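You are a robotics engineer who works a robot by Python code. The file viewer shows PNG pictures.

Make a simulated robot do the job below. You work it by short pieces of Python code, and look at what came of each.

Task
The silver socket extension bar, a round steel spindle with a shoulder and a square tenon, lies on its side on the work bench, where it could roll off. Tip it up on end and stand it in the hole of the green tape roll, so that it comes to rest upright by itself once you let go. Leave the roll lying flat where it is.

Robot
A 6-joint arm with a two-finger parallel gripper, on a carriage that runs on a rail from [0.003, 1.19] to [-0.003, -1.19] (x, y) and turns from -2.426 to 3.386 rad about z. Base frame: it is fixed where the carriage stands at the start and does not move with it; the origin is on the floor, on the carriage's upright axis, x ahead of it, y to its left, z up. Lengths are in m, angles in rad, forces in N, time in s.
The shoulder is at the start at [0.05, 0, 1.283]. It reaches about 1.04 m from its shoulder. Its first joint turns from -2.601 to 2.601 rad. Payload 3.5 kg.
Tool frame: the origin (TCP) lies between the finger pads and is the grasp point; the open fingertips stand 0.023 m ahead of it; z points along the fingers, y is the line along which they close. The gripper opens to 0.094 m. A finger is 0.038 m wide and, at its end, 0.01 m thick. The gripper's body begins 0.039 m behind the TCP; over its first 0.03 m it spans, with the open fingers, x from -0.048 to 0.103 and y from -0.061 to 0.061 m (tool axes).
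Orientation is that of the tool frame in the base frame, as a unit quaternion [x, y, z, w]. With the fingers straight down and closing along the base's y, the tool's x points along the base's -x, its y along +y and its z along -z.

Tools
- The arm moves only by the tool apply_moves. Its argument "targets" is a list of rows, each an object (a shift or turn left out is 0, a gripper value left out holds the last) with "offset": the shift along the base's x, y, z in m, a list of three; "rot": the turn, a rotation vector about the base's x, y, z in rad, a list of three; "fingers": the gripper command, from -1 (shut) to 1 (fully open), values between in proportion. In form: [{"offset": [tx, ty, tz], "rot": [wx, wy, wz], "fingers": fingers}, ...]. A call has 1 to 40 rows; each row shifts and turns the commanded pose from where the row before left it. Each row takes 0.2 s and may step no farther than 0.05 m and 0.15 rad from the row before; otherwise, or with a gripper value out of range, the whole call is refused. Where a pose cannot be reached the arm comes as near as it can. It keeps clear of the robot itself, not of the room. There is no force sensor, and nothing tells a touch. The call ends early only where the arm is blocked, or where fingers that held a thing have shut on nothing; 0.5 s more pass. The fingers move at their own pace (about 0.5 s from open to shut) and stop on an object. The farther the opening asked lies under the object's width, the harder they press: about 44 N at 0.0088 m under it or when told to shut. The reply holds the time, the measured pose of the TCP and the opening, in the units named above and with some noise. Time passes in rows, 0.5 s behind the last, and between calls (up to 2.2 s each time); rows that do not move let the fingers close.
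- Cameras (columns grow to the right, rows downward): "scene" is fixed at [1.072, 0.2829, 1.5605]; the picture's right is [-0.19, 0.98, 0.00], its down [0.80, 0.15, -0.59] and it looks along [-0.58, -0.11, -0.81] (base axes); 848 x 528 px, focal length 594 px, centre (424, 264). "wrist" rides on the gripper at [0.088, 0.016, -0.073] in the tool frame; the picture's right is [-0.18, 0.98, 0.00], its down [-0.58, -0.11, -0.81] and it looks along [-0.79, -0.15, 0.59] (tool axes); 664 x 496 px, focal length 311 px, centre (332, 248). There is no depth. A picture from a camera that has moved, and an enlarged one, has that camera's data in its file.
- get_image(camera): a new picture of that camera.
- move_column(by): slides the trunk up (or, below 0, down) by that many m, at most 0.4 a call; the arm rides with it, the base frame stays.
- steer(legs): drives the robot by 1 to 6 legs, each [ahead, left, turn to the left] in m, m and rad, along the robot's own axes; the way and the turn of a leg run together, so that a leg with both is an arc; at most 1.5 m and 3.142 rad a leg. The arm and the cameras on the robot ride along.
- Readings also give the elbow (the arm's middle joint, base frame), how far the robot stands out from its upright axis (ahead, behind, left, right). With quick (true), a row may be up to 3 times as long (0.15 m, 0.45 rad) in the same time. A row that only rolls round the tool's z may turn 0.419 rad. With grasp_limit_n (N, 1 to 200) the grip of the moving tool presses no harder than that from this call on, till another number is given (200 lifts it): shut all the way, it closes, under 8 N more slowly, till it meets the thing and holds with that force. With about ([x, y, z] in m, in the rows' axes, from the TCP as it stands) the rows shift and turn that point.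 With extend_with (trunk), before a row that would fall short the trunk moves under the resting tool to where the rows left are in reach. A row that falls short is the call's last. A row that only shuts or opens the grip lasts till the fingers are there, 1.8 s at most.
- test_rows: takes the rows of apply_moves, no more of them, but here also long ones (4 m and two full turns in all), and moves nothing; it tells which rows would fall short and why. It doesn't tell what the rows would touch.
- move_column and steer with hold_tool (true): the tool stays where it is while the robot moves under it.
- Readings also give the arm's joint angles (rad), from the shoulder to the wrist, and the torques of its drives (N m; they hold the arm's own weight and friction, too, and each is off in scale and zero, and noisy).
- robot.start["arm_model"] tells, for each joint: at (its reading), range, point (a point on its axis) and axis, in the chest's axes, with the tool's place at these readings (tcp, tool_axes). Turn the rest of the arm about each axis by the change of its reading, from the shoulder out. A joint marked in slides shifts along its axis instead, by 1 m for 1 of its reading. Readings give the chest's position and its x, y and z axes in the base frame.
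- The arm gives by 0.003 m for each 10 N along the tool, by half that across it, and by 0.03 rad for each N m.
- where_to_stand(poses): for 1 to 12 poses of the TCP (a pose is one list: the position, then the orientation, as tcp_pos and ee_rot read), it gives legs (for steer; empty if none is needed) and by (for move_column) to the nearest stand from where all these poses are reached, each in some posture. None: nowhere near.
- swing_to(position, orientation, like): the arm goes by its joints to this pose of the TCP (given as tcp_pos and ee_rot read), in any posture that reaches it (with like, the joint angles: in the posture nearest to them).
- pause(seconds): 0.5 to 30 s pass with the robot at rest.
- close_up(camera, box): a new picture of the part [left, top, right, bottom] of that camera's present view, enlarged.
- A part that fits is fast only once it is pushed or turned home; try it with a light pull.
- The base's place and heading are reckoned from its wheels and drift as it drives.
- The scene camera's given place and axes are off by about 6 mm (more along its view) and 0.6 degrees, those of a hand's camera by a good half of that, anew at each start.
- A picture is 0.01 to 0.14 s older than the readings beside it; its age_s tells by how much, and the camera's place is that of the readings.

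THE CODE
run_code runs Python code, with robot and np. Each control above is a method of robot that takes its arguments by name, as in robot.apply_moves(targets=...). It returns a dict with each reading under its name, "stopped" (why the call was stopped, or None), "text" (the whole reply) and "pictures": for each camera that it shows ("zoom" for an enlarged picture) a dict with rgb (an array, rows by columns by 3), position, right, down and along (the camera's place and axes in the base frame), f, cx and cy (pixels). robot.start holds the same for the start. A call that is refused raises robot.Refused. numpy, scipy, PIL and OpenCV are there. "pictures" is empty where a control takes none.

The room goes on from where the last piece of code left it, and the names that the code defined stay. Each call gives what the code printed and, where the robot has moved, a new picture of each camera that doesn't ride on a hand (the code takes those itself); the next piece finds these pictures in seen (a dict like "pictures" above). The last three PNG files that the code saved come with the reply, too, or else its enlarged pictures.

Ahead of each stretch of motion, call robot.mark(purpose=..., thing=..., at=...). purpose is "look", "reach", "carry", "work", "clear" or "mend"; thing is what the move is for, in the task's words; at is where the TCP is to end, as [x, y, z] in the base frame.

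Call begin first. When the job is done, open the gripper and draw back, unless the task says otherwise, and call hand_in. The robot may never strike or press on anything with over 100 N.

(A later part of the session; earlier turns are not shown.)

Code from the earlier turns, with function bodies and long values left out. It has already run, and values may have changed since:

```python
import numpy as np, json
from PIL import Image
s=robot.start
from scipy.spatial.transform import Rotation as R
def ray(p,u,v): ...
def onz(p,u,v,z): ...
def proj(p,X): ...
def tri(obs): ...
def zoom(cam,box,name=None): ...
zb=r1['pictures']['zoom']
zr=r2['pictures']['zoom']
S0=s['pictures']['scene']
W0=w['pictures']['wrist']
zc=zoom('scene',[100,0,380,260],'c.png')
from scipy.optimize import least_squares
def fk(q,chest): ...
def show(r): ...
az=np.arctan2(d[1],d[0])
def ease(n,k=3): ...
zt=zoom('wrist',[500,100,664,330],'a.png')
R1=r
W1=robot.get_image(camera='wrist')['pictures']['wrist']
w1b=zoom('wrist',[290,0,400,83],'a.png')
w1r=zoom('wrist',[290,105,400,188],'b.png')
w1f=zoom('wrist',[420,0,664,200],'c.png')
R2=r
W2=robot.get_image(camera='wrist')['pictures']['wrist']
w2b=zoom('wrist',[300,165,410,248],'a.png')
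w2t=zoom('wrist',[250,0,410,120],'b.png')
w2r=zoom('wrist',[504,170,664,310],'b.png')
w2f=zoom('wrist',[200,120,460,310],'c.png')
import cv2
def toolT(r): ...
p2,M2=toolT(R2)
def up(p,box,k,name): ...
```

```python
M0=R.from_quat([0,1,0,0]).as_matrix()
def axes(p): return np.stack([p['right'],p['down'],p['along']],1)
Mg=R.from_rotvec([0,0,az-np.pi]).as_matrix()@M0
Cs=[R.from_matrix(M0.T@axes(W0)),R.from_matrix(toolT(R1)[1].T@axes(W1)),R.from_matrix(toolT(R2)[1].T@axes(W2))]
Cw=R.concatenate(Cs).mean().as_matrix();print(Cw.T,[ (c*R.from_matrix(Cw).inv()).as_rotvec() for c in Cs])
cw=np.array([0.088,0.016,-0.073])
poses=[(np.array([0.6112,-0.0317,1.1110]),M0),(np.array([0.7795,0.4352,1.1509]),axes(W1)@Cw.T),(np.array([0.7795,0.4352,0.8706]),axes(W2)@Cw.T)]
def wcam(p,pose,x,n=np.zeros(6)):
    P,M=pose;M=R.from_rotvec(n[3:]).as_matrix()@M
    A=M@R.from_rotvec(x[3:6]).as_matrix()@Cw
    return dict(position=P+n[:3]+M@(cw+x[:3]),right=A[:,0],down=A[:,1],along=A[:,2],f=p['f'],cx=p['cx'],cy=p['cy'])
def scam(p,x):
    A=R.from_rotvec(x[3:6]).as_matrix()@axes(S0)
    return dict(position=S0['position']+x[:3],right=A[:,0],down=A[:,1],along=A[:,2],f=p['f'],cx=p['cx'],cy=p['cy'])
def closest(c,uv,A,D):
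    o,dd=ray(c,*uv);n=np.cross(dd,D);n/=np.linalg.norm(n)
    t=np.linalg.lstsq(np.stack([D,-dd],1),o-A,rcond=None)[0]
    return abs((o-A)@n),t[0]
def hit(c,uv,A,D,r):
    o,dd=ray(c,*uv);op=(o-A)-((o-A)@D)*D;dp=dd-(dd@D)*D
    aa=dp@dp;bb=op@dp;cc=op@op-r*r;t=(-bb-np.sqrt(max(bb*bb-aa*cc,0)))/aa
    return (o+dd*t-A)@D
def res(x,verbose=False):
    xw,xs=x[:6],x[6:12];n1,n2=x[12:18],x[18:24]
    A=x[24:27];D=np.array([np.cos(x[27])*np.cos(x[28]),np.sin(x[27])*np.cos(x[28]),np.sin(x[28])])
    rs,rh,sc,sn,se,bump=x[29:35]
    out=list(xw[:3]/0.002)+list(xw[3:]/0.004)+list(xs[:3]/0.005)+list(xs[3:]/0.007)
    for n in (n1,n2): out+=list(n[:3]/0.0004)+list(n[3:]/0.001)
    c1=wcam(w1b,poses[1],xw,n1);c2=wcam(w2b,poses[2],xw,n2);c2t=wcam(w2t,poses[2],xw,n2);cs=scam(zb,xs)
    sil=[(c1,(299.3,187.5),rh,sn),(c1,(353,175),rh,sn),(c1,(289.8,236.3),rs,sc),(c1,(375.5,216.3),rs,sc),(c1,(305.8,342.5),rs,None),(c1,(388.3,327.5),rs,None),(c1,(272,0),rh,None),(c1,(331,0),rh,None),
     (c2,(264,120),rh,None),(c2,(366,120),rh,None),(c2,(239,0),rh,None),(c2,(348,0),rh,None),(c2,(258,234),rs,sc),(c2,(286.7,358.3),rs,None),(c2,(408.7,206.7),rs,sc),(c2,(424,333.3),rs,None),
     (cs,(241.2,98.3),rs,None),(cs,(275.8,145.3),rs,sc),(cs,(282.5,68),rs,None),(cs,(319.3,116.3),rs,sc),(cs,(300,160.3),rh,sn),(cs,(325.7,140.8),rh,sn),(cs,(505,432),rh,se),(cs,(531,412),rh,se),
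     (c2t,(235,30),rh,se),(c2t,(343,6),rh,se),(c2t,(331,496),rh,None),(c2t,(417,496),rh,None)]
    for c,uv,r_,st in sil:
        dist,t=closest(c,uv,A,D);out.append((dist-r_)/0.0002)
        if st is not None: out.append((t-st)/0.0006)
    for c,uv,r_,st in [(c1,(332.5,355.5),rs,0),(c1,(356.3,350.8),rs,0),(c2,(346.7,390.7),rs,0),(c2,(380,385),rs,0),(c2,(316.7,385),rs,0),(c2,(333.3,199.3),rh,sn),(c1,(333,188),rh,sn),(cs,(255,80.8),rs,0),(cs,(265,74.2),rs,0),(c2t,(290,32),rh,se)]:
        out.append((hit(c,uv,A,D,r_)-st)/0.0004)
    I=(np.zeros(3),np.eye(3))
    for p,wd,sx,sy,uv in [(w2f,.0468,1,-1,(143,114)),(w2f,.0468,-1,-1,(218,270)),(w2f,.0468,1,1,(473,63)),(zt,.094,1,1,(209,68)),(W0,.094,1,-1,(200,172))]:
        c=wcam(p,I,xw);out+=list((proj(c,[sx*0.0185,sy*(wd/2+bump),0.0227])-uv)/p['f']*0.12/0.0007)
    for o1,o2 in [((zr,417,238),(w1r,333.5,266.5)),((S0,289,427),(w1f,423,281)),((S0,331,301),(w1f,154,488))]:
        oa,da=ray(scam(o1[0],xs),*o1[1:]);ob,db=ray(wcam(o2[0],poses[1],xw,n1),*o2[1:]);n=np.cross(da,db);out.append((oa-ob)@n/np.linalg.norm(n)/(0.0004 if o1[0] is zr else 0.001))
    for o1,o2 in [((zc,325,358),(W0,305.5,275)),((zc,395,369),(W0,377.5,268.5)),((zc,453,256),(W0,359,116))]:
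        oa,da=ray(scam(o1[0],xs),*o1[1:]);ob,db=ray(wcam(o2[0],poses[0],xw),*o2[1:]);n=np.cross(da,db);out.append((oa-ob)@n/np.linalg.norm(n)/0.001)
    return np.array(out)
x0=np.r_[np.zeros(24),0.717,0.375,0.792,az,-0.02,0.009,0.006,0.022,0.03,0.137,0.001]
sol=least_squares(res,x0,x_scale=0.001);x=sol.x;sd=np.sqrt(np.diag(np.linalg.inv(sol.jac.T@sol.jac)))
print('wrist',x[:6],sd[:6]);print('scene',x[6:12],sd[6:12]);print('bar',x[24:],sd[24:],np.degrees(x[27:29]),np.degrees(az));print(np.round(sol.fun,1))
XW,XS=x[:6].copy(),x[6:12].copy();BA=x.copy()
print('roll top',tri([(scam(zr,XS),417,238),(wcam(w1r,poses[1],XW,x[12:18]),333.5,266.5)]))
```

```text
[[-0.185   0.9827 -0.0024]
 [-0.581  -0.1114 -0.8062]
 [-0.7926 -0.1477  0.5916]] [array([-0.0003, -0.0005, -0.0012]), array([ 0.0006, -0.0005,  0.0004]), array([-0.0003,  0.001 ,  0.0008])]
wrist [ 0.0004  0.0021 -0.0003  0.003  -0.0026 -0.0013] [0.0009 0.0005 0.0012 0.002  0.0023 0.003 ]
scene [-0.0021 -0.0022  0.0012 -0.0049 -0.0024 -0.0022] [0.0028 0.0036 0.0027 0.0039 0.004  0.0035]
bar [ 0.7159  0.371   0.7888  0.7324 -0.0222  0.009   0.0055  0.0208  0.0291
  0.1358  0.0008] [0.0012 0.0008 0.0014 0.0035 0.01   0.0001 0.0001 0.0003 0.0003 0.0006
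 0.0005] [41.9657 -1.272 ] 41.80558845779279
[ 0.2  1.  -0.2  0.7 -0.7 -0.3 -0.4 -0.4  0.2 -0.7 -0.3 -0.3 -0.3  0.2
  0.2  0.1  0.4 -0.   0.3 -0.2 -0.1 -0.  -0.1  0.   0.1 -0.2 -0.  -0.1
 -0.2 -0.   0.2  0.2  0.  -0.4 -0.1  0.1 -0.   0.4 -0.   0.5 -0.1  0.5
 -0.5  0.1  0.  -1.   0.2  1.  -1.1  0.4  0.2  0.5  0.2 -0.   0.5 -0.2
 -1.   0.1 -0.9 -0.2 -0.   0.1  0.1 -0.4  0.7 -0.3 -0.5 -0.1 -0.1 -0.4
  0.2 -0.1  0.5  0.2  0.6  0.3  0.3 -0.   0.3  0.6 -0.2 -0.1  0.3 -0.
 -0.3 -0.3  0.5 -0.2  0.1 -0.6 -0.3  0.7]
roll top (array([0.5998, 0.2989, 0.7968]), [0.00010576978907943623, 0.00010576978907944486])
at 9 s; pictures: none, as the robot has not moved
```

```python
A=BA[24:27];D=np.array([np.cos(BA[27]),np.sin(BA[27]),0])
G=A+D*0.086;off=G-poses[2][0];off[2]=0;print(G,off)
robot.mark(purpose='reach',thing='silver socket extension bar',at=[float(G[0]),float(G[1]),0.804])
r=robot.apply_moves(targets=[{'offset':off.tolist(),'rot':[0,0,float(BA[27]-az)]}]);show(r)
r=robot.move_column(by=-0.0665);show(r);R3=r
W3=robot.get_image(camera='wrist')['pictures']['wrist'];Image.fromarray(W3['rgb']).save('a.png')
print({k:v for k,v in W3.items() if k!='rgb'})
w3f=zoom('wrist',[200,120,460,310],'b.png')
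s3g=zoom('scene',[510,380,680,500],'c.png')
```

```text
[0.7799 0.4285 0.7888] [ 0.0004 -0.0067  0.    ]
stopped None
clock 9.5
tcp_pos [0.7813, 0.4289, 0.8708]
ee_rot [0.934, 0.357, 0.001, 0.001]
width 0.0468
joint angles [-0.532, 0.0, 0.236, 0.211, -0.003, -1.567, 2.943]
joint torques [0.64, 0.07, 0.25, -0.45, -0.07, -0.01, -0.02]
chest position [-0.0007, -0.0, 1.0424]
stopped None
clock 10.8
tcp_pos [0.78, 0.4283, 0.8037]
ee_rot [0.934, 0.357, 0.001, 0.001]
width 0.0468
joint angles [-0.531, 0.0, 0.236, 0.211, -0.003, -1.567, 2.943]
joint torques [-0.32, 0.07, 0.03, -0.22, -0.1, 0.08, 0.02]
chest position [-0.0004, 0.0001, 0.9758]
{'position': array([0.8549, 0.4758, 0.8755]), 'right': array([ 0.5181, -0.8553,  0.0045]), 'down': array([-0.5101, -0.3048,  0.8043]), 'along': array([-0.6865, -0.4191, -0.5942]), 'f': 311.2, 'cx': 332.0, 'cy': 248.0, 'age_s': 0.029}
at 11 s; pictures: scene, a.png, b.png, c.png
```

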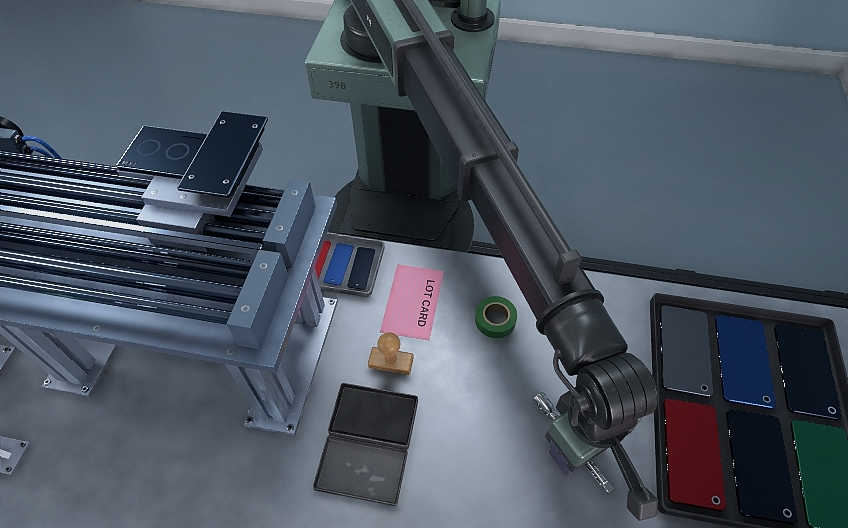

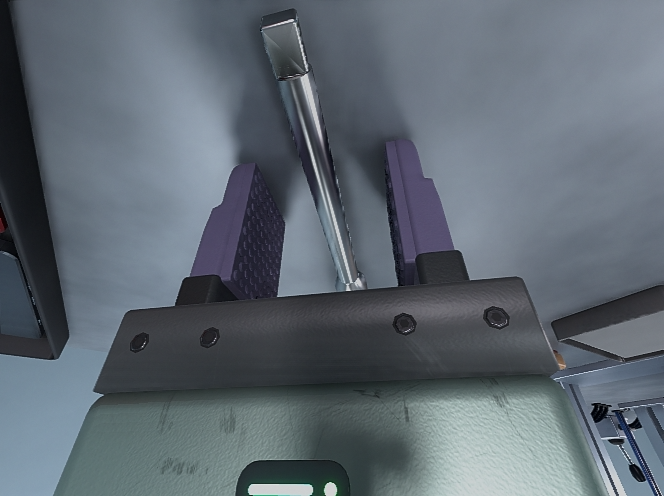

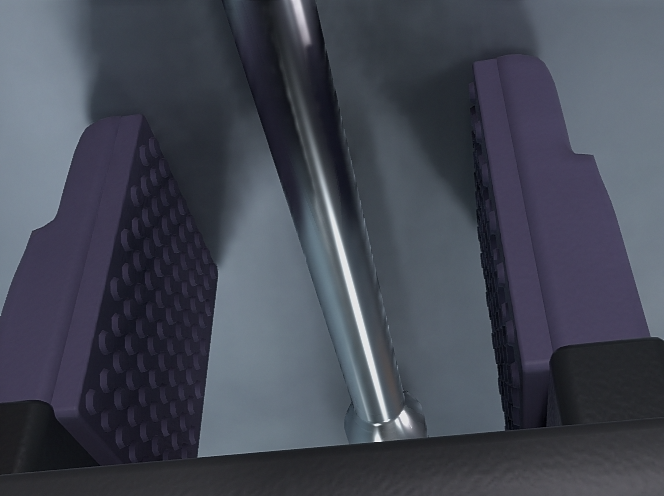

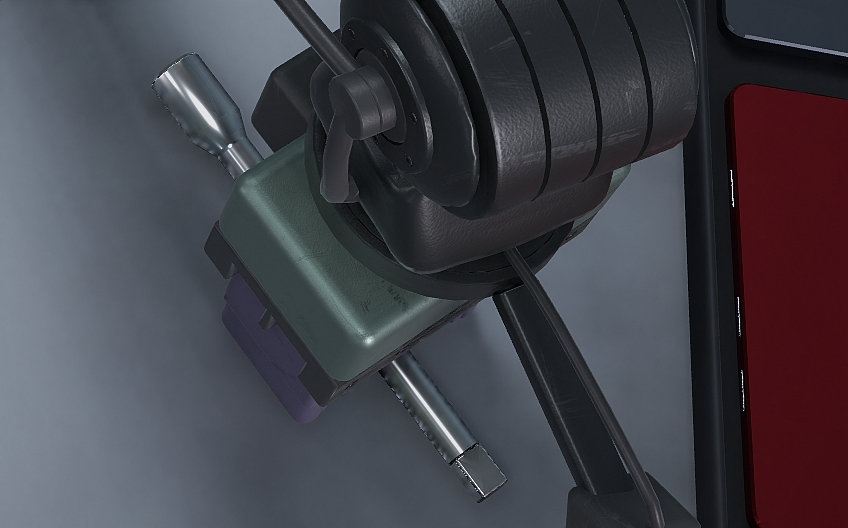

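```python
poses.append((np.array([0.7800,0.4285,0.8038]),axes(W3)@Cw.T))
w3t=zoom('wrist',[220,0,380,120],'a.png')
w3n=zoom('wrist',[295,220,405,303],'b.png')
D3=np.array([np.cos(BA[27])*np.cos(BA[28]),np.sin(BA[27])*np.cos(BA[28]),np.sin(BA[28])])
def ring(A,D,st,r_,n=60):
    u=np.cross(D,[0.3,0.2,0.9]);u/=np.linalg.norm(u);v=np.cross(D,u);t=np.linspace(0,2*np.pi,n)
    return A+D*st+r_*(np.outer(np.cos(t),u)+np.outer(np.sin(t),v))
RINGS=[(0,.009),(.0208,.009),(.0291,.0055),(.1358,.0055)]
def overlay(p,c,curves,name):
    im=np.ascontiguousarray(p['rgb']).copy()
    for cu in curves:
        for q in proj(c,cu):
            if abs(q).max()<5000: cv2.circle(im,(int(round(q[0])),int(round(q[1]))),1,(255,60,0),-1)
    Image.fromarray(im).save(name)
cur=[ring(A,D3,*q) for q in RINGS]
overlay(w3t,wcam(w3t,poses[3],XW),cur,'a.png');overlay(w3n,wcam(w3n,poses[3],XW),cur,'b.png')
```

```text
at 11 s; pictures: a.png, b.png
```

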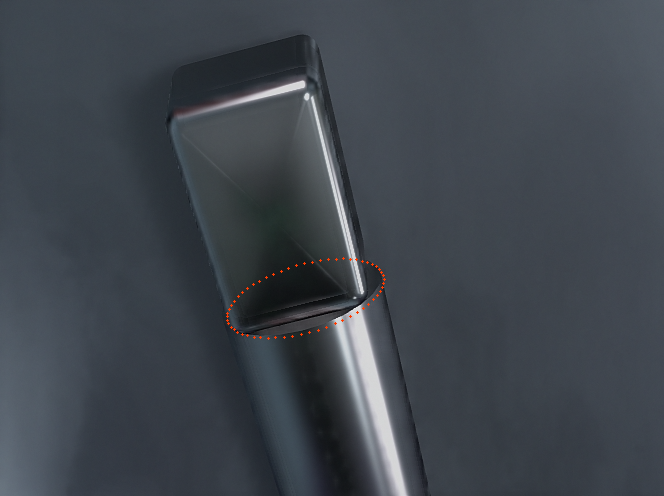

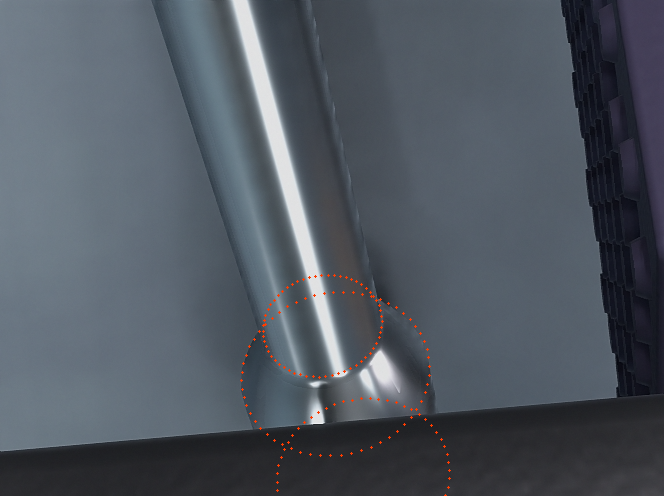

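```python
r=robot.apply_moves(targets=[{'fingers':-1}]);show(r);R4=r
w4t=zoom('wrist',[220,0,380,120]);w4n=zoom('wrist',[295,220,405,303])
assert 0.006<r['width']<0.013
robot.mark(purpose='carry',thing='silver socket extension bar',at=[0.587,0.288,0.866])
r=robot.move_column(by=0.05);show(r);R5=r
W5=robot.get_image(camera='wrist')['pictures']['wrist'];Image.fromarray(W5['rgb']).save('c.png')
w5t=zoom('wrist',[220,0,380,120]);w5n=zoom('wrist',[295,220,405,303])
overlay(w5t,wcam(w3t,poses[3],XW),cur,'a.png');overlay(w5n,wcam(w3n,poses[3],XW),cur,'b.png')
```

```text
stopped None
clock 11.8
tcp_pos [0.7801, 0.4283, 0.8036]
ee_rot [0.934, 0.357, 0.001, 0.001]
width 0.0101
joint angles [-0.531, 0.0, 0.236, 0.211, -0.003, -1.569, 2.943]
joint torques [0.09, 0.05, 0.25, -0.47, -0.05, 0.05, 0.04]
chest position [-0.0003, 0.0002, 0.9759]
stopped None
clock 13.0
tcp_pos [0.78, 0.4275, 0.8545]
ee_rot [0.934, 0.357, 0.001, 0.001]
width 0.0109
joint angles [-0.531, 0.0, 0.236, 0.211, -0.003, -1.567, 2.943]
joint torques [0.05, 0.02, 0.33, -0.25, -0.05, 0.0, 0.02]
chest position [0.0, -0.0001, 1.0258]
at 13 s; pictures: scene, c.png, a.png, b.png
```

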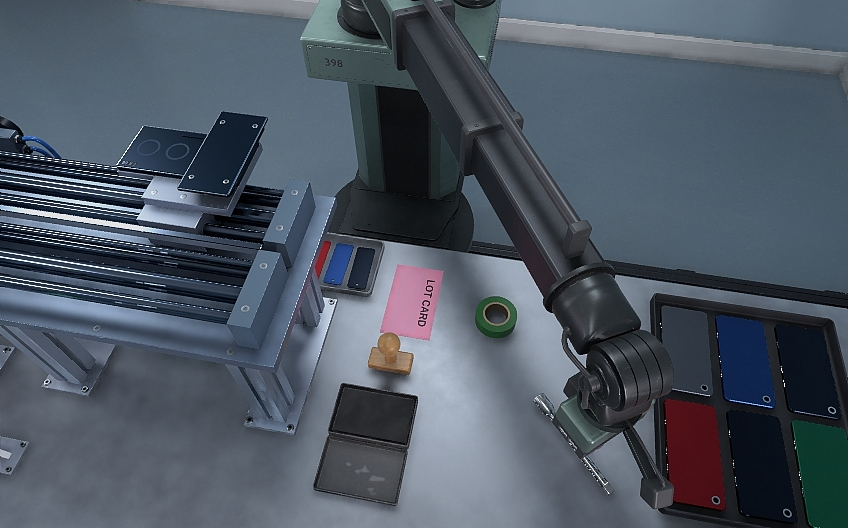

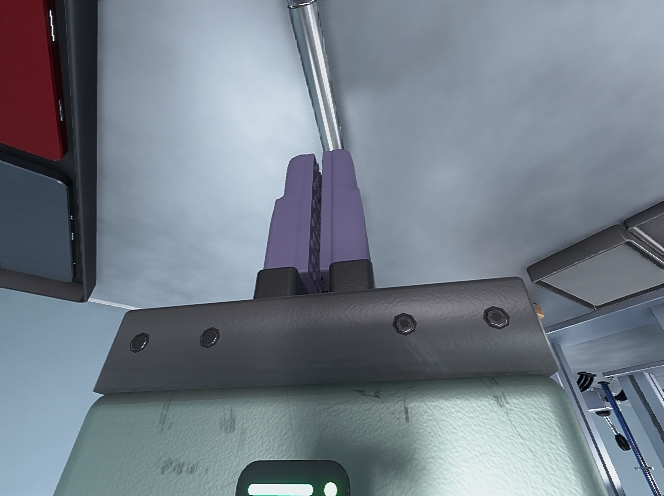

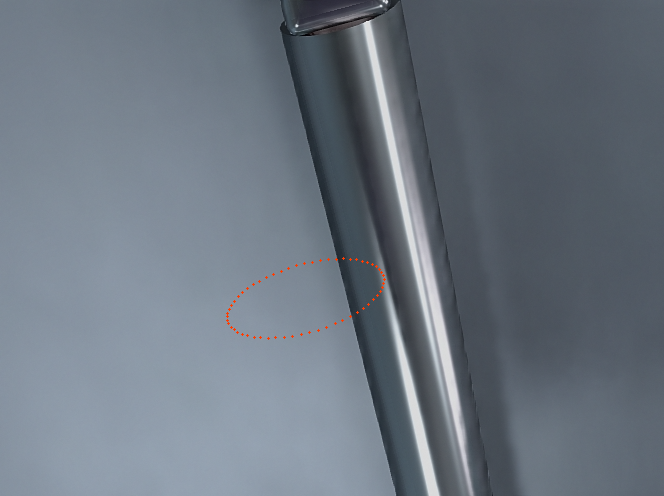

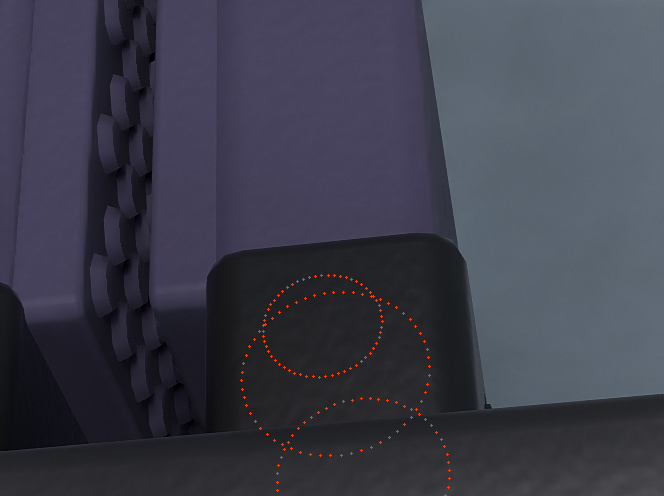

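```python
print(R4['text']);print(R5['text'])
gi=robot.get_image(camera='wrist');print({k:v for k,v in gi.items() if k!='pictures'});print({k:v for k,v in gi['pictures']['wrist'].items() if k!='rgb'})
overlay(w4t,wcam(w3t,poses[3],XW),cur,'a.png');overlay(w4n,wcam(w3n,poses[3],XW),cur,'b.png')
Image.fromarray(np.hstack([np.array(Image.open('a.png')),np.array(Image.open('b.png'))])).save('a.png')
w5f=zoom('wrist',[240,100,400,220],'b.png')
s5=zoom('scene',[500,375,660,510]);overlay(s5,scam(s5,XS),cur,'c.png')
```

```text
clock: 11.8
tcp_pos: [0.7801, 0.4283, 0.8036]
ee_rot: [0.934, 0.357, 0.001, 0.001]
width: 0.0101
joint angles: [-0.531, 0.0, 0.236, 0.211, -0.003, -1.569, 2.943]
joint torques: [0.09, 0.05, 0.25, -0.47, -0.05, 0.05, 0.04]
elbow: [0.6946, 0.375, 0.9754]
joints allow a turn about the tool's z of: [0.0, -5.934]
trunk travel left (down, up): [-0.501, 0.469]
robot x, y, heading: [0.0012, 0.0028, 0.001]
stands out: [0.884, 0.287, 1.4, 1.4]
chest position: [-0.0003, 0.0002, 0.9759]
chest axes: [[1.0, 0.0003, 0.0], [-0.0003, 1.0, 0.0], [0.0, 0.0, 1.0]]
clock: 13.0
tcp_pos: [0.78, 0.4275, 0.8545]
ee_rot: [0.934, 0.357, 0.001, 0.001]
width: 0.0109
joint angles: [-0.531, 0.0, 0.236, 0.211, -0.003, -1.567, 2.943]
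joint torques: [0.05, 0.02, 0.33, -0.25, -0.05, 0.0, 0.02]
elbow: [0.6933, 0.3765, 1.0269]
trunk travel left (down, up): [-0.551, 0.419]
robot x, y, heading: [0.0012, 0.0028, 0.001]
stands out: [0.885, 0.287, 1.4, 1.4]
chest position: [0.0, -0.0001, 1.0258]
chest axes: [[1.0, 0.0003, 0.0], [-0.0003, 1.0, 0.0], [0.0, 0.0, 1.0]]
{'stopped': None, 'text': 'taken', 'taken': ''}
{'position': array([0.8556, 0.4738, 0.9271]), 'right': array([ 0.5188, -0.8549,  0.0024]), 'down': array([-0.5093, -0.307 ,  0.804 ]), 'along': array([-0.6866, -0.4183, -0.5947]), 'f': 311.2, 'cx': 332.0, 'cy': 248.0, 'age_s': 0.035}
at 13 s; pictures: a.png, b.png, c.png
```

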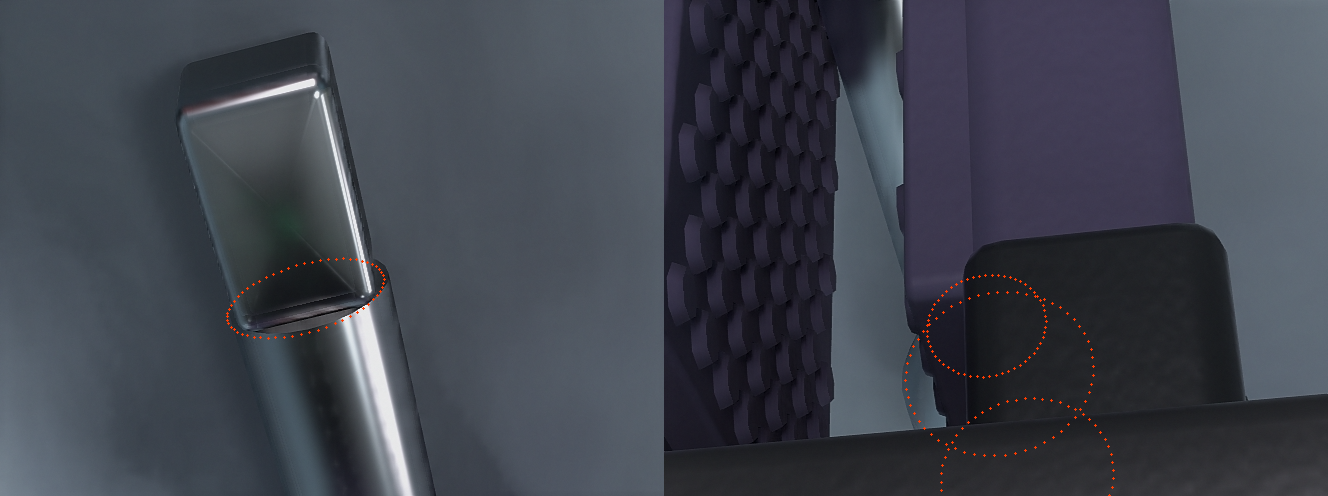

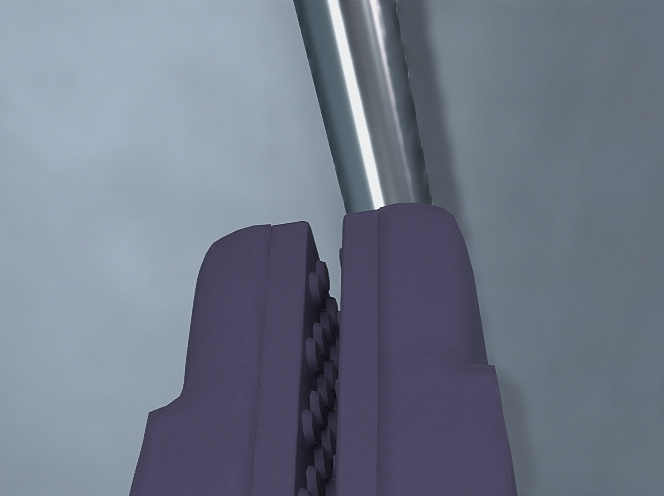

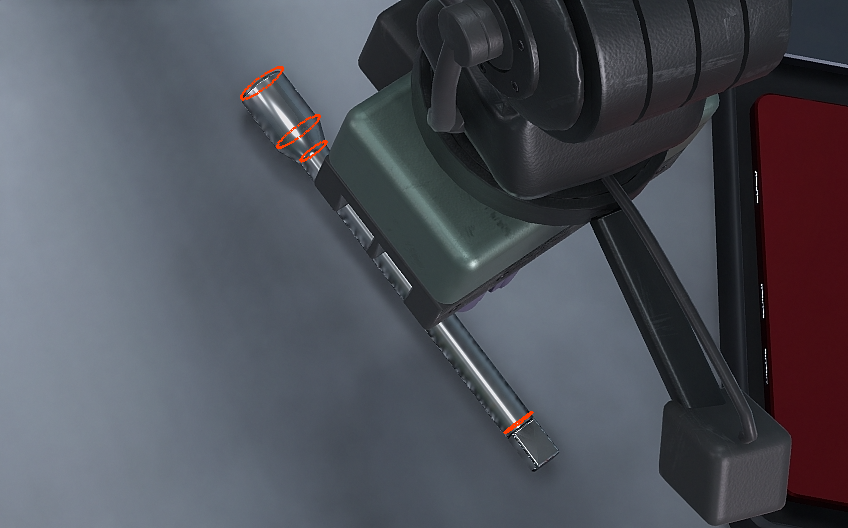

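```python
r=robot.pause(seconds=0.5);print(r['text']);R6=r
poses.append((np.array([0.7800,0.4283,0.8539]),axes(W5)@Cw.T))
w6t=zoom('wrist',[220,0,420,160]);overlay(w6t,wcam(w6t,poses[4],XW),cur,'a.png')
s6=zoom('scene',[520,380,570,425]);overlay(s6,scam(s6,XS),cur,'b.png')
s6t=zoom('scene',[580,460,630,505]);overlay(s6t,scam(s6t,XS),cur,'c.png')
```

```text
clock: 13.7
tcp_pos: [0.78, 0.4275, 0.8544]
ee_rot: [0.934, 0.357, 0.001, 0.001]
width: 0.0
joint angles: [-0.531, 0.0, 0.236, 0.211, -0.003, -1.567, 2.943]
joint torques: [-0.05, 0.02, -0.12, 0.11, -0.02, 0.02, 0.02]
elbow: [0.6933, 0.3765, 1.0269]
trunk travel left (down, up): [-0.551, 0.419]
robot x, y, heading: [0.0012, 0.0028, 0.001]
stands out: [0.885, 0.287, 1.4, 1.4]
chest position: [0.0, -0.0001, 1.0257]
chest axes: [[1.0, 0.0003, 0.0], [-0.0003, 1.0, 0.0], [0.0, 0.0, 1.0]]
at 14 s; pictures: scene, a.png, b.png, c.png
```

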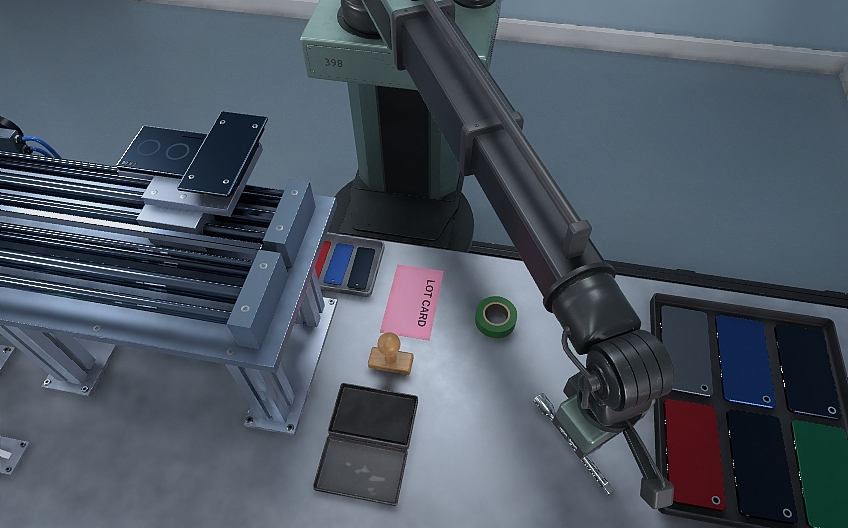

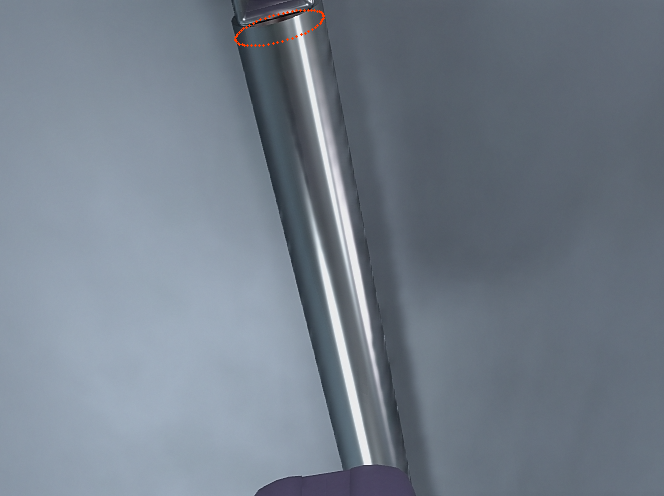

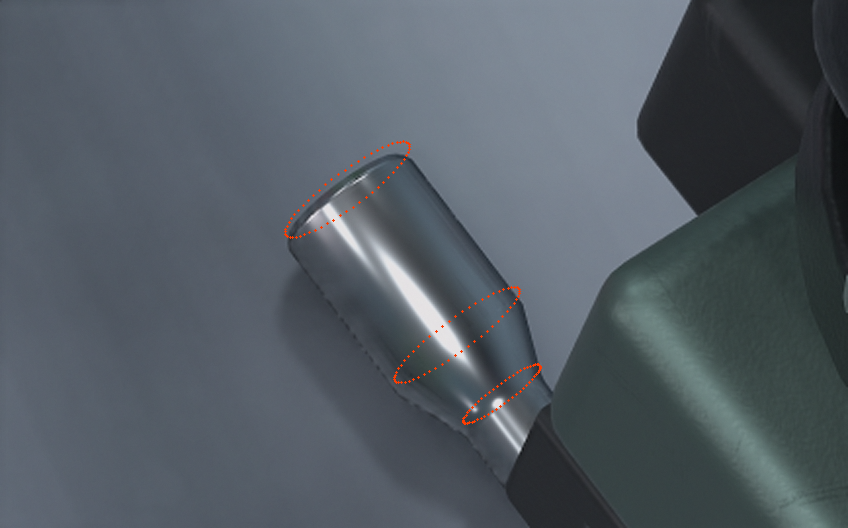

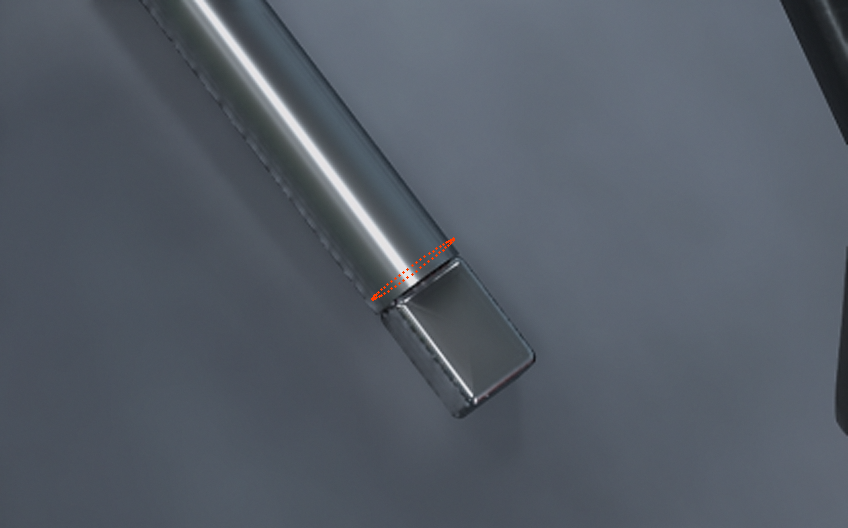

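```python
A2=A+D*0.0015
G2=A2+D*0.079;off=G2-np.array([0.7800,0.4283,0]);off=D*(off@D);print(off)
robot.mark(purpose='mend',thing='silver socket extension bar',at=[float(G2[0]),float(G2[1]),0.803])
r=robot.apply_moves(targets=[{'offset':(off/2).tolist(),'fingers':-0.2},{'offset':(off/2).tolist()}]);show(r)
assert r['width']>0.028
r=robot.move_column(by=-0.051);show(r);R7=r
W7=robot.get_image(camera='wrist')['pictures']['wrist']
w7t=zoom('wrist',[220,0,380,120]);w7f=zoom('wrist',[200,120,460,310],'a.png')
r=robot.apply_moves(targets=[{'fingers':-1},{},{}]);show(r);R8=r
w8t=zoom('wrist',[220,0,380,120]);w8f=zoom('wrist',[240,100,400,220],'c.png')
Image.fromarray(np.hstack([w7t['rgb'],w8t['rgb']])).save('b.png')
```

```text
[-0.0041 -0.0036 -0.    ]
stopped None
clock 14.6
tcp_pos [0.777, 0.4258, 0.8537]
ee_rot [0.934, 0.357, 0.001, 0.001]
width 0.038
joint angles [-0.531, 0.0, 0.232, 0.208, -0.003, -1.567, 2.941]
joint torques [-0.28, 0.0, 0.2, 0.06, -0.01, -0.01, 0.04]
chest position [0.0, -0.0001, 1.0257]
stopped None
clock 15.8
tcp_pos [0.7751, 0.4244, 0.8044]
ee_rot [0.934, 0.357, 0.001, 0.001]
width 0.038
joint angles [-0.529, 0.0, 0.232, 0.208, -0.003, -1.567, 2.941]
joint torques [-0.54, 0.03, -0.18, -0.18, -0.1, 0.08, 0.02]
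chest position [0.0004, 0.0003, 0.9764]
stopped None
clock 17.2
tcp_pos [0.776, 0.4257, 0.8034]
ee_rot [0.934, 0.357, 0.001, 0.0]
width 0.0104
joint angles [-0.531, 0.0, 0.232, 0.208, -0.002, -1.569, 2.943]
joint torques [2.57, -0.01, -0.12, -0.36, -0.53, 0.05, 0.0]
chest position [-0.0004, 0.0001, 0.974]
at 17 s; pictures: scene, a.png, c.png, b.png
```

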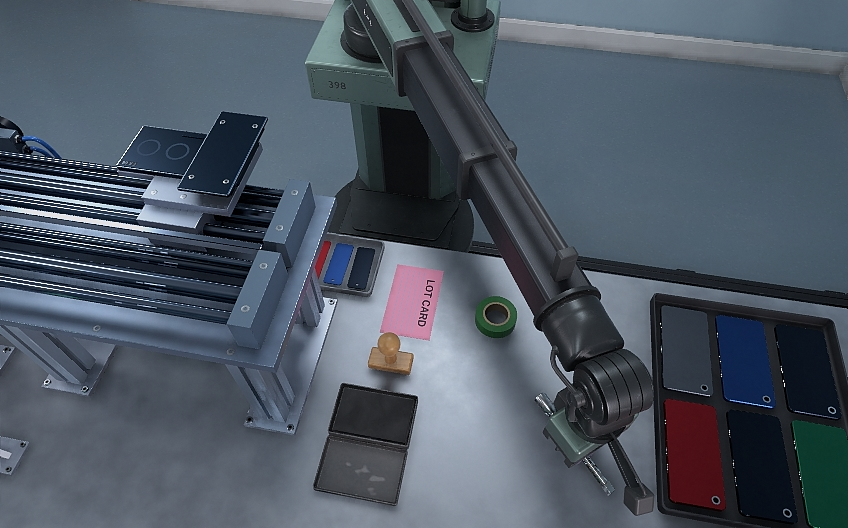

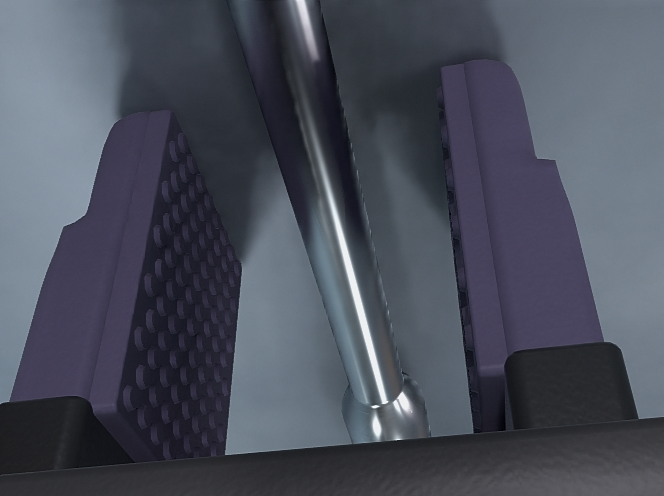

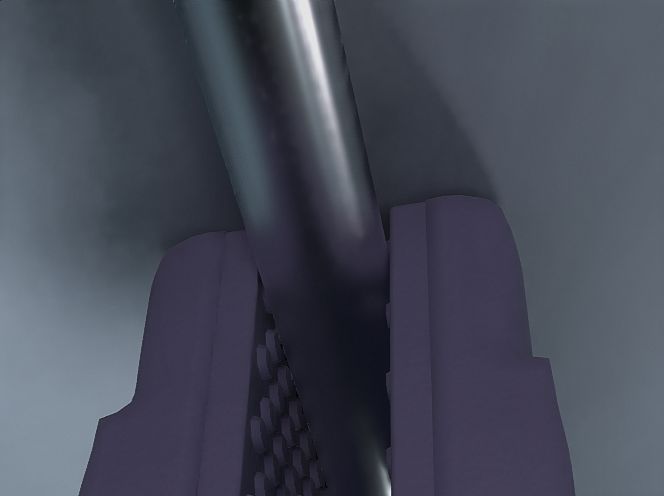

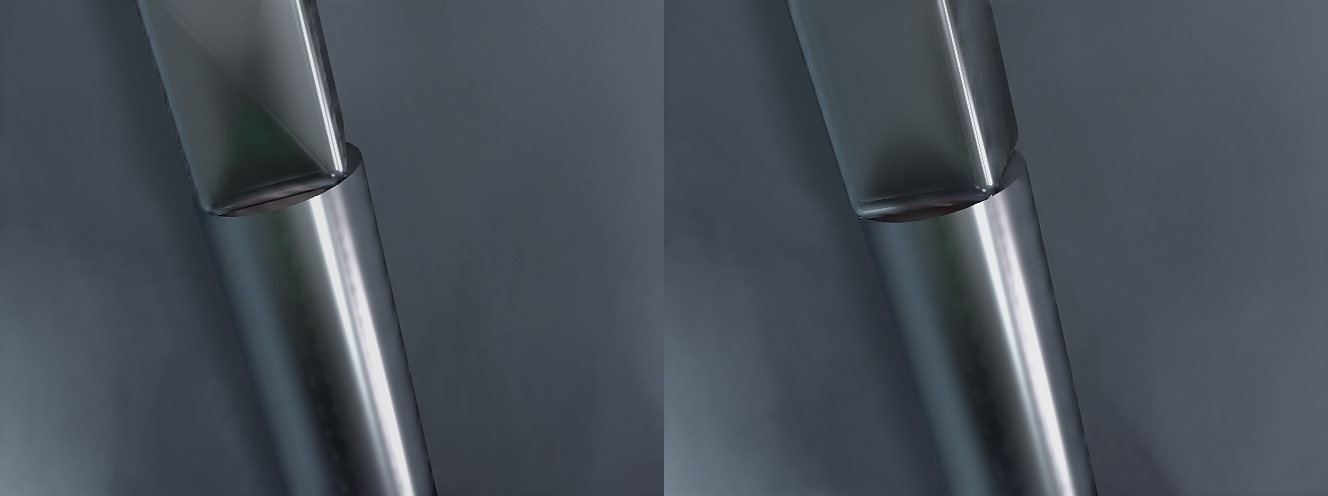

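```python
r=robot.move_column(by=0.015);show(r);R9=r
w9t=zoom('wrist',[220,0,380,120])
r=robot.pause(seconds=1.0);show(r);R10=r
w10t=zoom('wrist',[220,0,380,120]);w10f=zoom('wrist',[240,100,400,220],'c.png')
Image.fromarray(np.hstack([w9t['rgb'],w10t['rgb']])).save('b.png')
s10=zoom('scene',[500,375,660,510]);overlay(s10,scam(s10,XS),cur,'a.png')
```

```text
stopped None
clock 18.1
tcp_pos [0.7761, 0.4246, 0.8179]
ee_rot [0.934, 0.357, 0.002, 0.001]
width 0.0104
joint angles [-0.531, 0.0, 0.232, 0.209, -0.003, -1.567, 2.941]
joint torques [0.29, 0.03, 0.2, 0.02, 0.02, 0.0, 0.01]
chest position [0.0005, -0.0001, 0.9914]
stopped None
clock 19.1
tcp_pos [0.7761, 0.4246, 0.8178]
ee_rot [0.934, 0.357, 0.002, 0.001]
width 0.0104
joint angles [-0.531, 0.0, 0.232, 0.209, -0.003, -1.567, 2.941]
joint torques [-0.06, 0.03, -0.31, 0.04, 0.01, 0.0, 0.0]
chest position [0.0005, -0.0001, 0.9913]
at 19 s; pictures: scene, c.png, b.png, a.png
```

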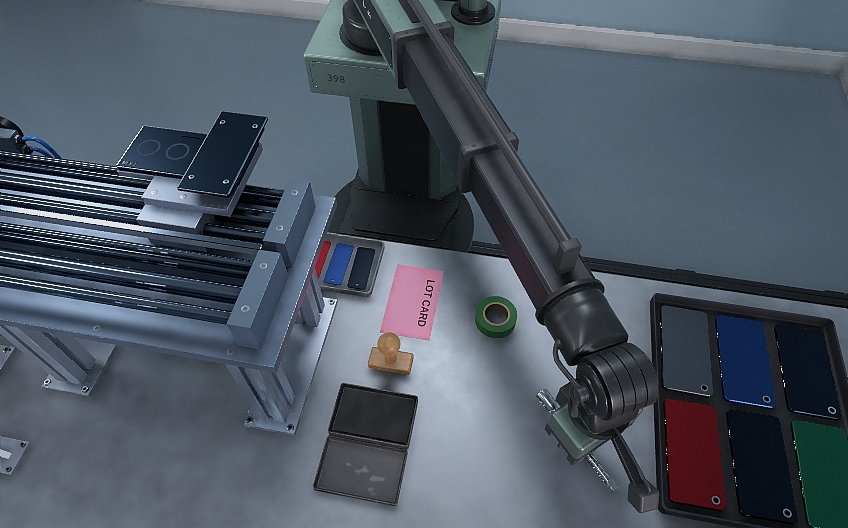

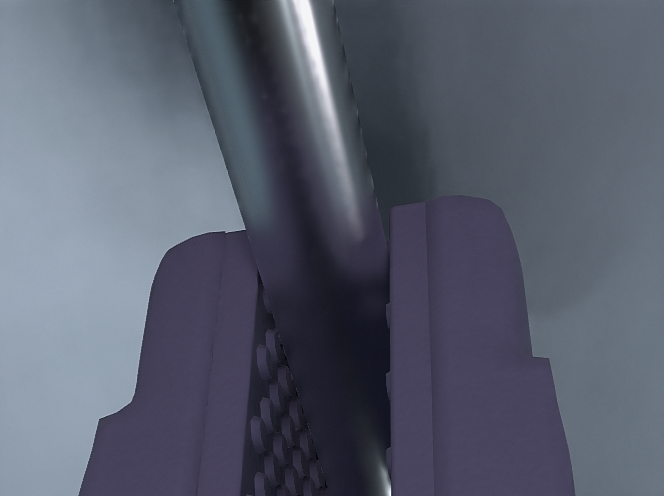

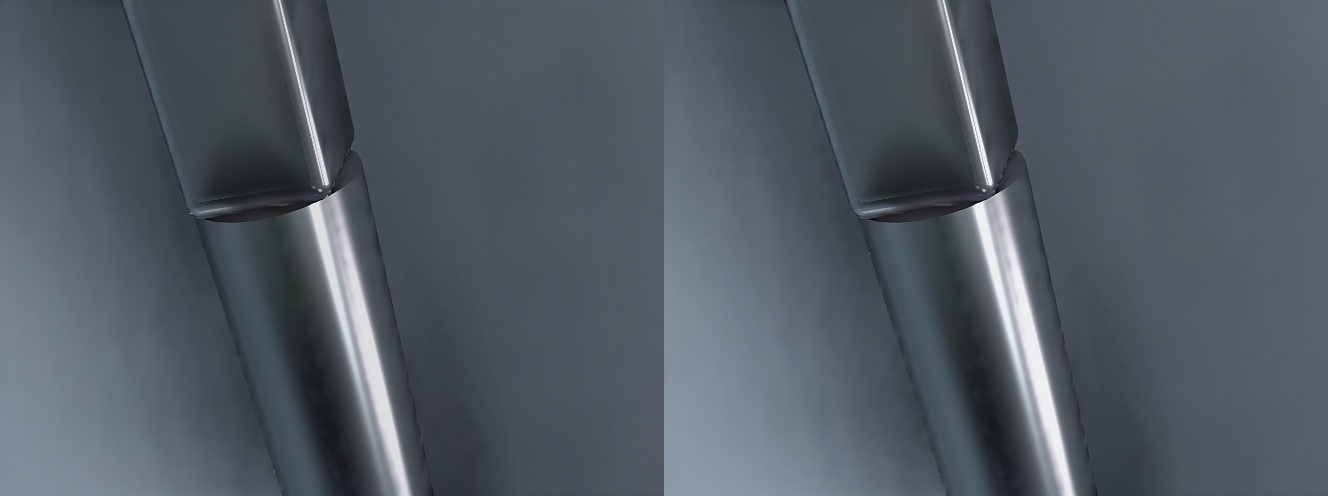

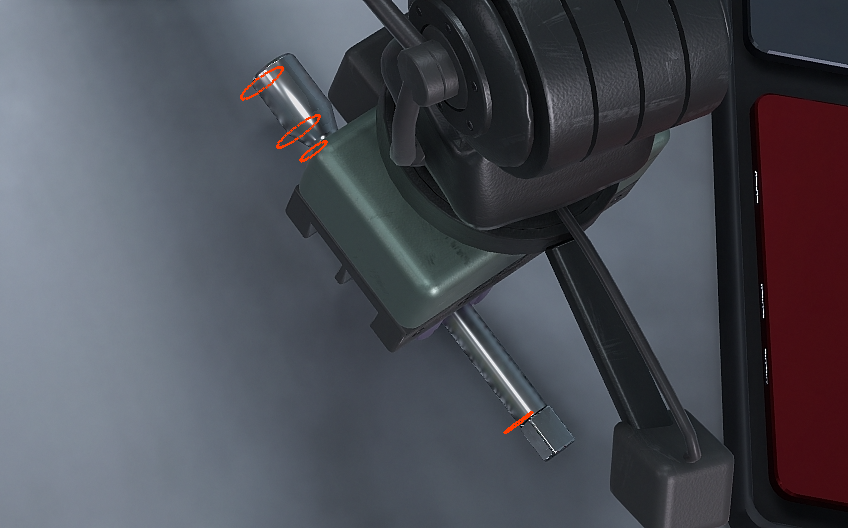

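```python
sw=zoom('scene',[520,280,690,450])
c=scam(sw,XS);Wc=np.array([0.776,0.4248,0.8180+0.172]);aa=0.531
ya=np.array([np.sin(aa),-np.cos(aa),0]);xa=np.array([np.cos(aa),np.sin(aa),0])
overlay(sw,c,[np.array([Wc+ya*t for t in np.arange(0,0.081,0.01)]),ring(Wc,ya,0.033,0.036),ring(Wc,ya,-0.033,0.036),ring(Wc,xa,-0.11,0.042),ring(Wc,np.array([0,0,-1.]),0.075,0.04)],'a.png')
Hc=np.array([0.5998,0.2989,0.7795])
th=np.radians(91.4);axr=np.cross(D,[0,0,1.])
foot_rel=R.from_rotvec(axr*th).apply(-0.080*D+np.array([0,0,-0.1862]))
Wt=Hc-foot_rel;print(foot_rel,Wt,np.degrees(np.arctan2(Wt[1],Wt[0]-.05)),np.hypot(Wt[1],Wt[0]-.05))
dl=Wt-Wc;dl[2]=0
e=ease(20,4)
rows=[{'offset':(dl*x).tolist(),'rot':(axr*th*x).tolist()} for x in e]
print(robot.test_rows(targets=rows,about=[0,0,0.172])['text'])
q=np.array(R10['joint angles'],float);Mn=R.from_rotvec([0,0,BA[27]-np.pi]).as_matrix()@M0
for cu in np.cumsum(e):
    Rr=R.from_rotvec(axr*th*cu).as_matrix();Mt=Rr@Mn;Pt=Wc+dl*cu+Mt[:,2]*0.172
    def f(y):
        P,M=fk([y[0],0,y[1],y[1]-0.024,y[2],y[3],y[4]],[0,0,Wc[2]]);return np.r_[P-Pt,R.from_matrix(M@Mt.T).as_rotvec()*0.3]
    so=least_squares(f,q[[0,2,4,5,6]]);q[[0,2,4,5,6]]=so.x
    print(round(cu,2),so.x,round(so.cost**.5,4),Wc+[0,0,.035]+dl*cu+Rr@(-0.080*D+np.array([0,0,-0.1862])))
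```

```text
[ 0.1399  0.1258 -0.0754] [0.4599 0.1731 0.8549] 22.89472140506243 0.4449961438651941
every row is in reach
0.01 [-0.5278  0.2295  0.0051 -1.5477  2.9369] 0.0001 [0.7151 0.3705 0.837 ]
0.04 [-0.5257  0.2236  0.0148 -1.5018  2.9344] 0.0001 [0.7125 0.3691 0.8336]
0.09 [-0.5225  0.2148  0.0298 -1.433   2.9296] 0.0001 [0.7086 0.3671 0.8294]
0.15 [-0.518   0.2031  0.0511 -1.3415  2.9213] 0.0001 [0.7038 0.3647 0.8253]
0.21 [-0.5131  0.1913  0.0743 -1.2503  2.9103] 0.0001 [0.6993 0.3625 0.8229]
0.26 [-0.508   0.1796  0.1    -1.1595  2.8964] 0.0001 [0.6948 0.3604 0.8224]
0.32 [-0.5025  0.1679  0.1289 -1.0693  2.8787] 0.0001 [0.6903 0.3583 0.8236]
0.38 [-0.4967  0.1562  0.1621 -0.9798  2.8565] 0.0001 [0.6857 0.356  0.8265]
0.44 [-0.4904  0.1445  0.201  -0.8913  2.8284] 0.0001 [0.6808 0.3536 0.8313]
0.5 [-0.4837  0.1328  0.2475 -0.804   2.7928] 0.0001 [0.6755 0.3507 0.8377]
0.56 [-0.4765  0.1211  0.3041 -0.7185  2.7469] 0.0001 [0.6697 0.3474 0.8458]
0.62 [-0.4688  0.1095  0.375  -0.6355  2.687 ] 0.0001 [0.6633 0.3436 0.8554]
0.68 [-0.4604  0.0979  0.4656 -0.5563  2.6076] 0.0001 [0.6562 0.3391 0.8666]
0.74 [-0.4513  0.0863  0.5842 -0.4827  2.5007] 0.0 [0.6482 0.3338 0.8791]
0.79 [-0.4413  0.0747  0.7416 -0.4176  2.3554] 0.0 [0.6393 0.3277 0.8929]
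0.85 [-0.4305  0.0631  0.9493 -0.366   2.1605] 0.0 [0.6294 0.3207 0.9079]
0.91 [-0.4187  0.0516  1.2097 -0.334   1.9137] 0.0 [0.6184 0.3128 0.9239]
0.96 [-0.409   0.043   1.428  -0.3266  1.7064] 0.0 [0.6095 0.3061 0.9365]
0.99 [-0.4022  0.0373  1.5746 -0.3303  1.5674] 0.0 [0.6031 0.3014 0.9452]
1.0 [-0.3986  0.0344  1.6461 -0.3348  1.4999] 0.0 [0.5998 0.2989 0.9496]
at 19 s; pictures: scene, a.png
```

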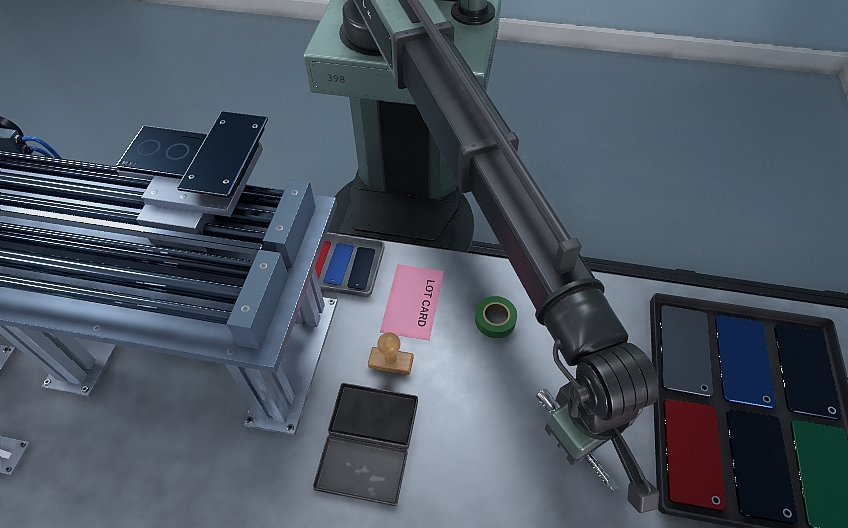

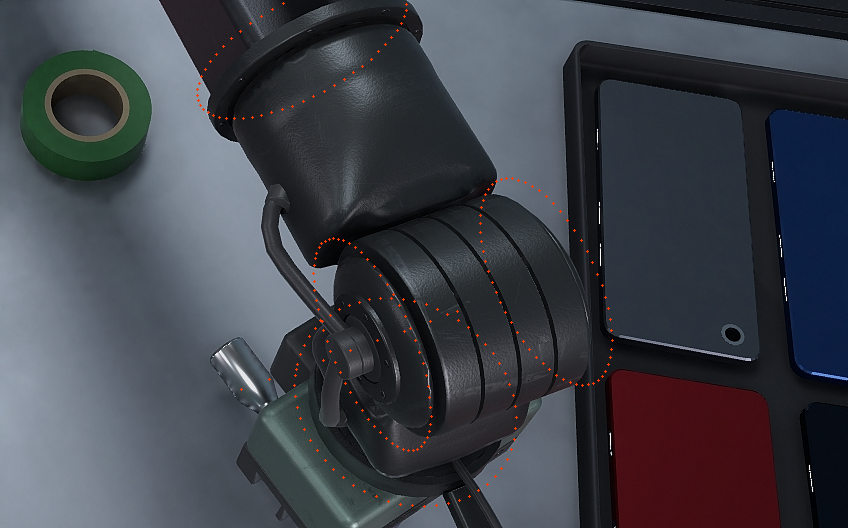

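```python
Tend=Wt+R.from_rotvec(axr*th).apply([0,0,-0.172])
robot.mark(purpose='carry',thing='silver socket extension bar',at=[float(v) for v in Tend])
r=robot.move_column(by=0.03);show(r)
assert r['stopped'] is None and abs(r['width']-0.0104)<0.0004
r=robot.apply_moves(targets=rows,about=[0,0,0.172]);show(r);R11=r
W11=robot.get_image(camera='wrist')['pictures']['wrist'];Image.fromarray(W11['rgb']).save('a.png')
print({k:v for k,v in W11.items() if k!='rgb'})
w11t=zoom('wrist',[220,0,380,120]);Image.fromarray(np.hstack([w10t['rgb'],w11t['rgb']])).save('b.png')
s11=zoom('scene',[400,90,620,260],'c.png')
```

```text
stopped None
clock 20.1
tcp_pos [0.7752, 0.4251, 0.8485]
ee_rot [0.934, 0.357, 0.002, 0.001]
width 0.0104
joint angles [-0.531, 0.0, 0.232, 0.208, -0.003, -1.567, 2.943]
joint torques [-0.06, 0.01, -0.03, -0.25, -0.02, 0.0, 0.02]
chest position [0.0012, -0.0, 1.0206]
stopped None
clock 24.6
tcp_pos [0.5866, 0.2879, 1.0248]
ee_rot [0.652, 0.249, 0.67, -0.254]
width 0.0104
joint angles [-0.401, 0.0, 0.033, 0.012, 1.655, -0.33, 1.491]
joint torques [-0.44, 0.02, 0.34, 0.15, 0.5, -0.1, 0.0]
chest position [0.0013, 0.0017, 1.0198]
{'position': array([0.5426, 0.2265, 1.1097]), 'right': array([ 0.6604, -0.7288, -0.1809]), 'down': array([-0.6598, -0.4481, -0.6033]), 'along': array([ 0.3586,  0.5177, -0.7768]), 'f': 311.2, 'cx': 332.0, 'cy': 248.0, 'age_s': 0.029}
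at 25 s; pictures: scene, a.png, b.png, c.png
```

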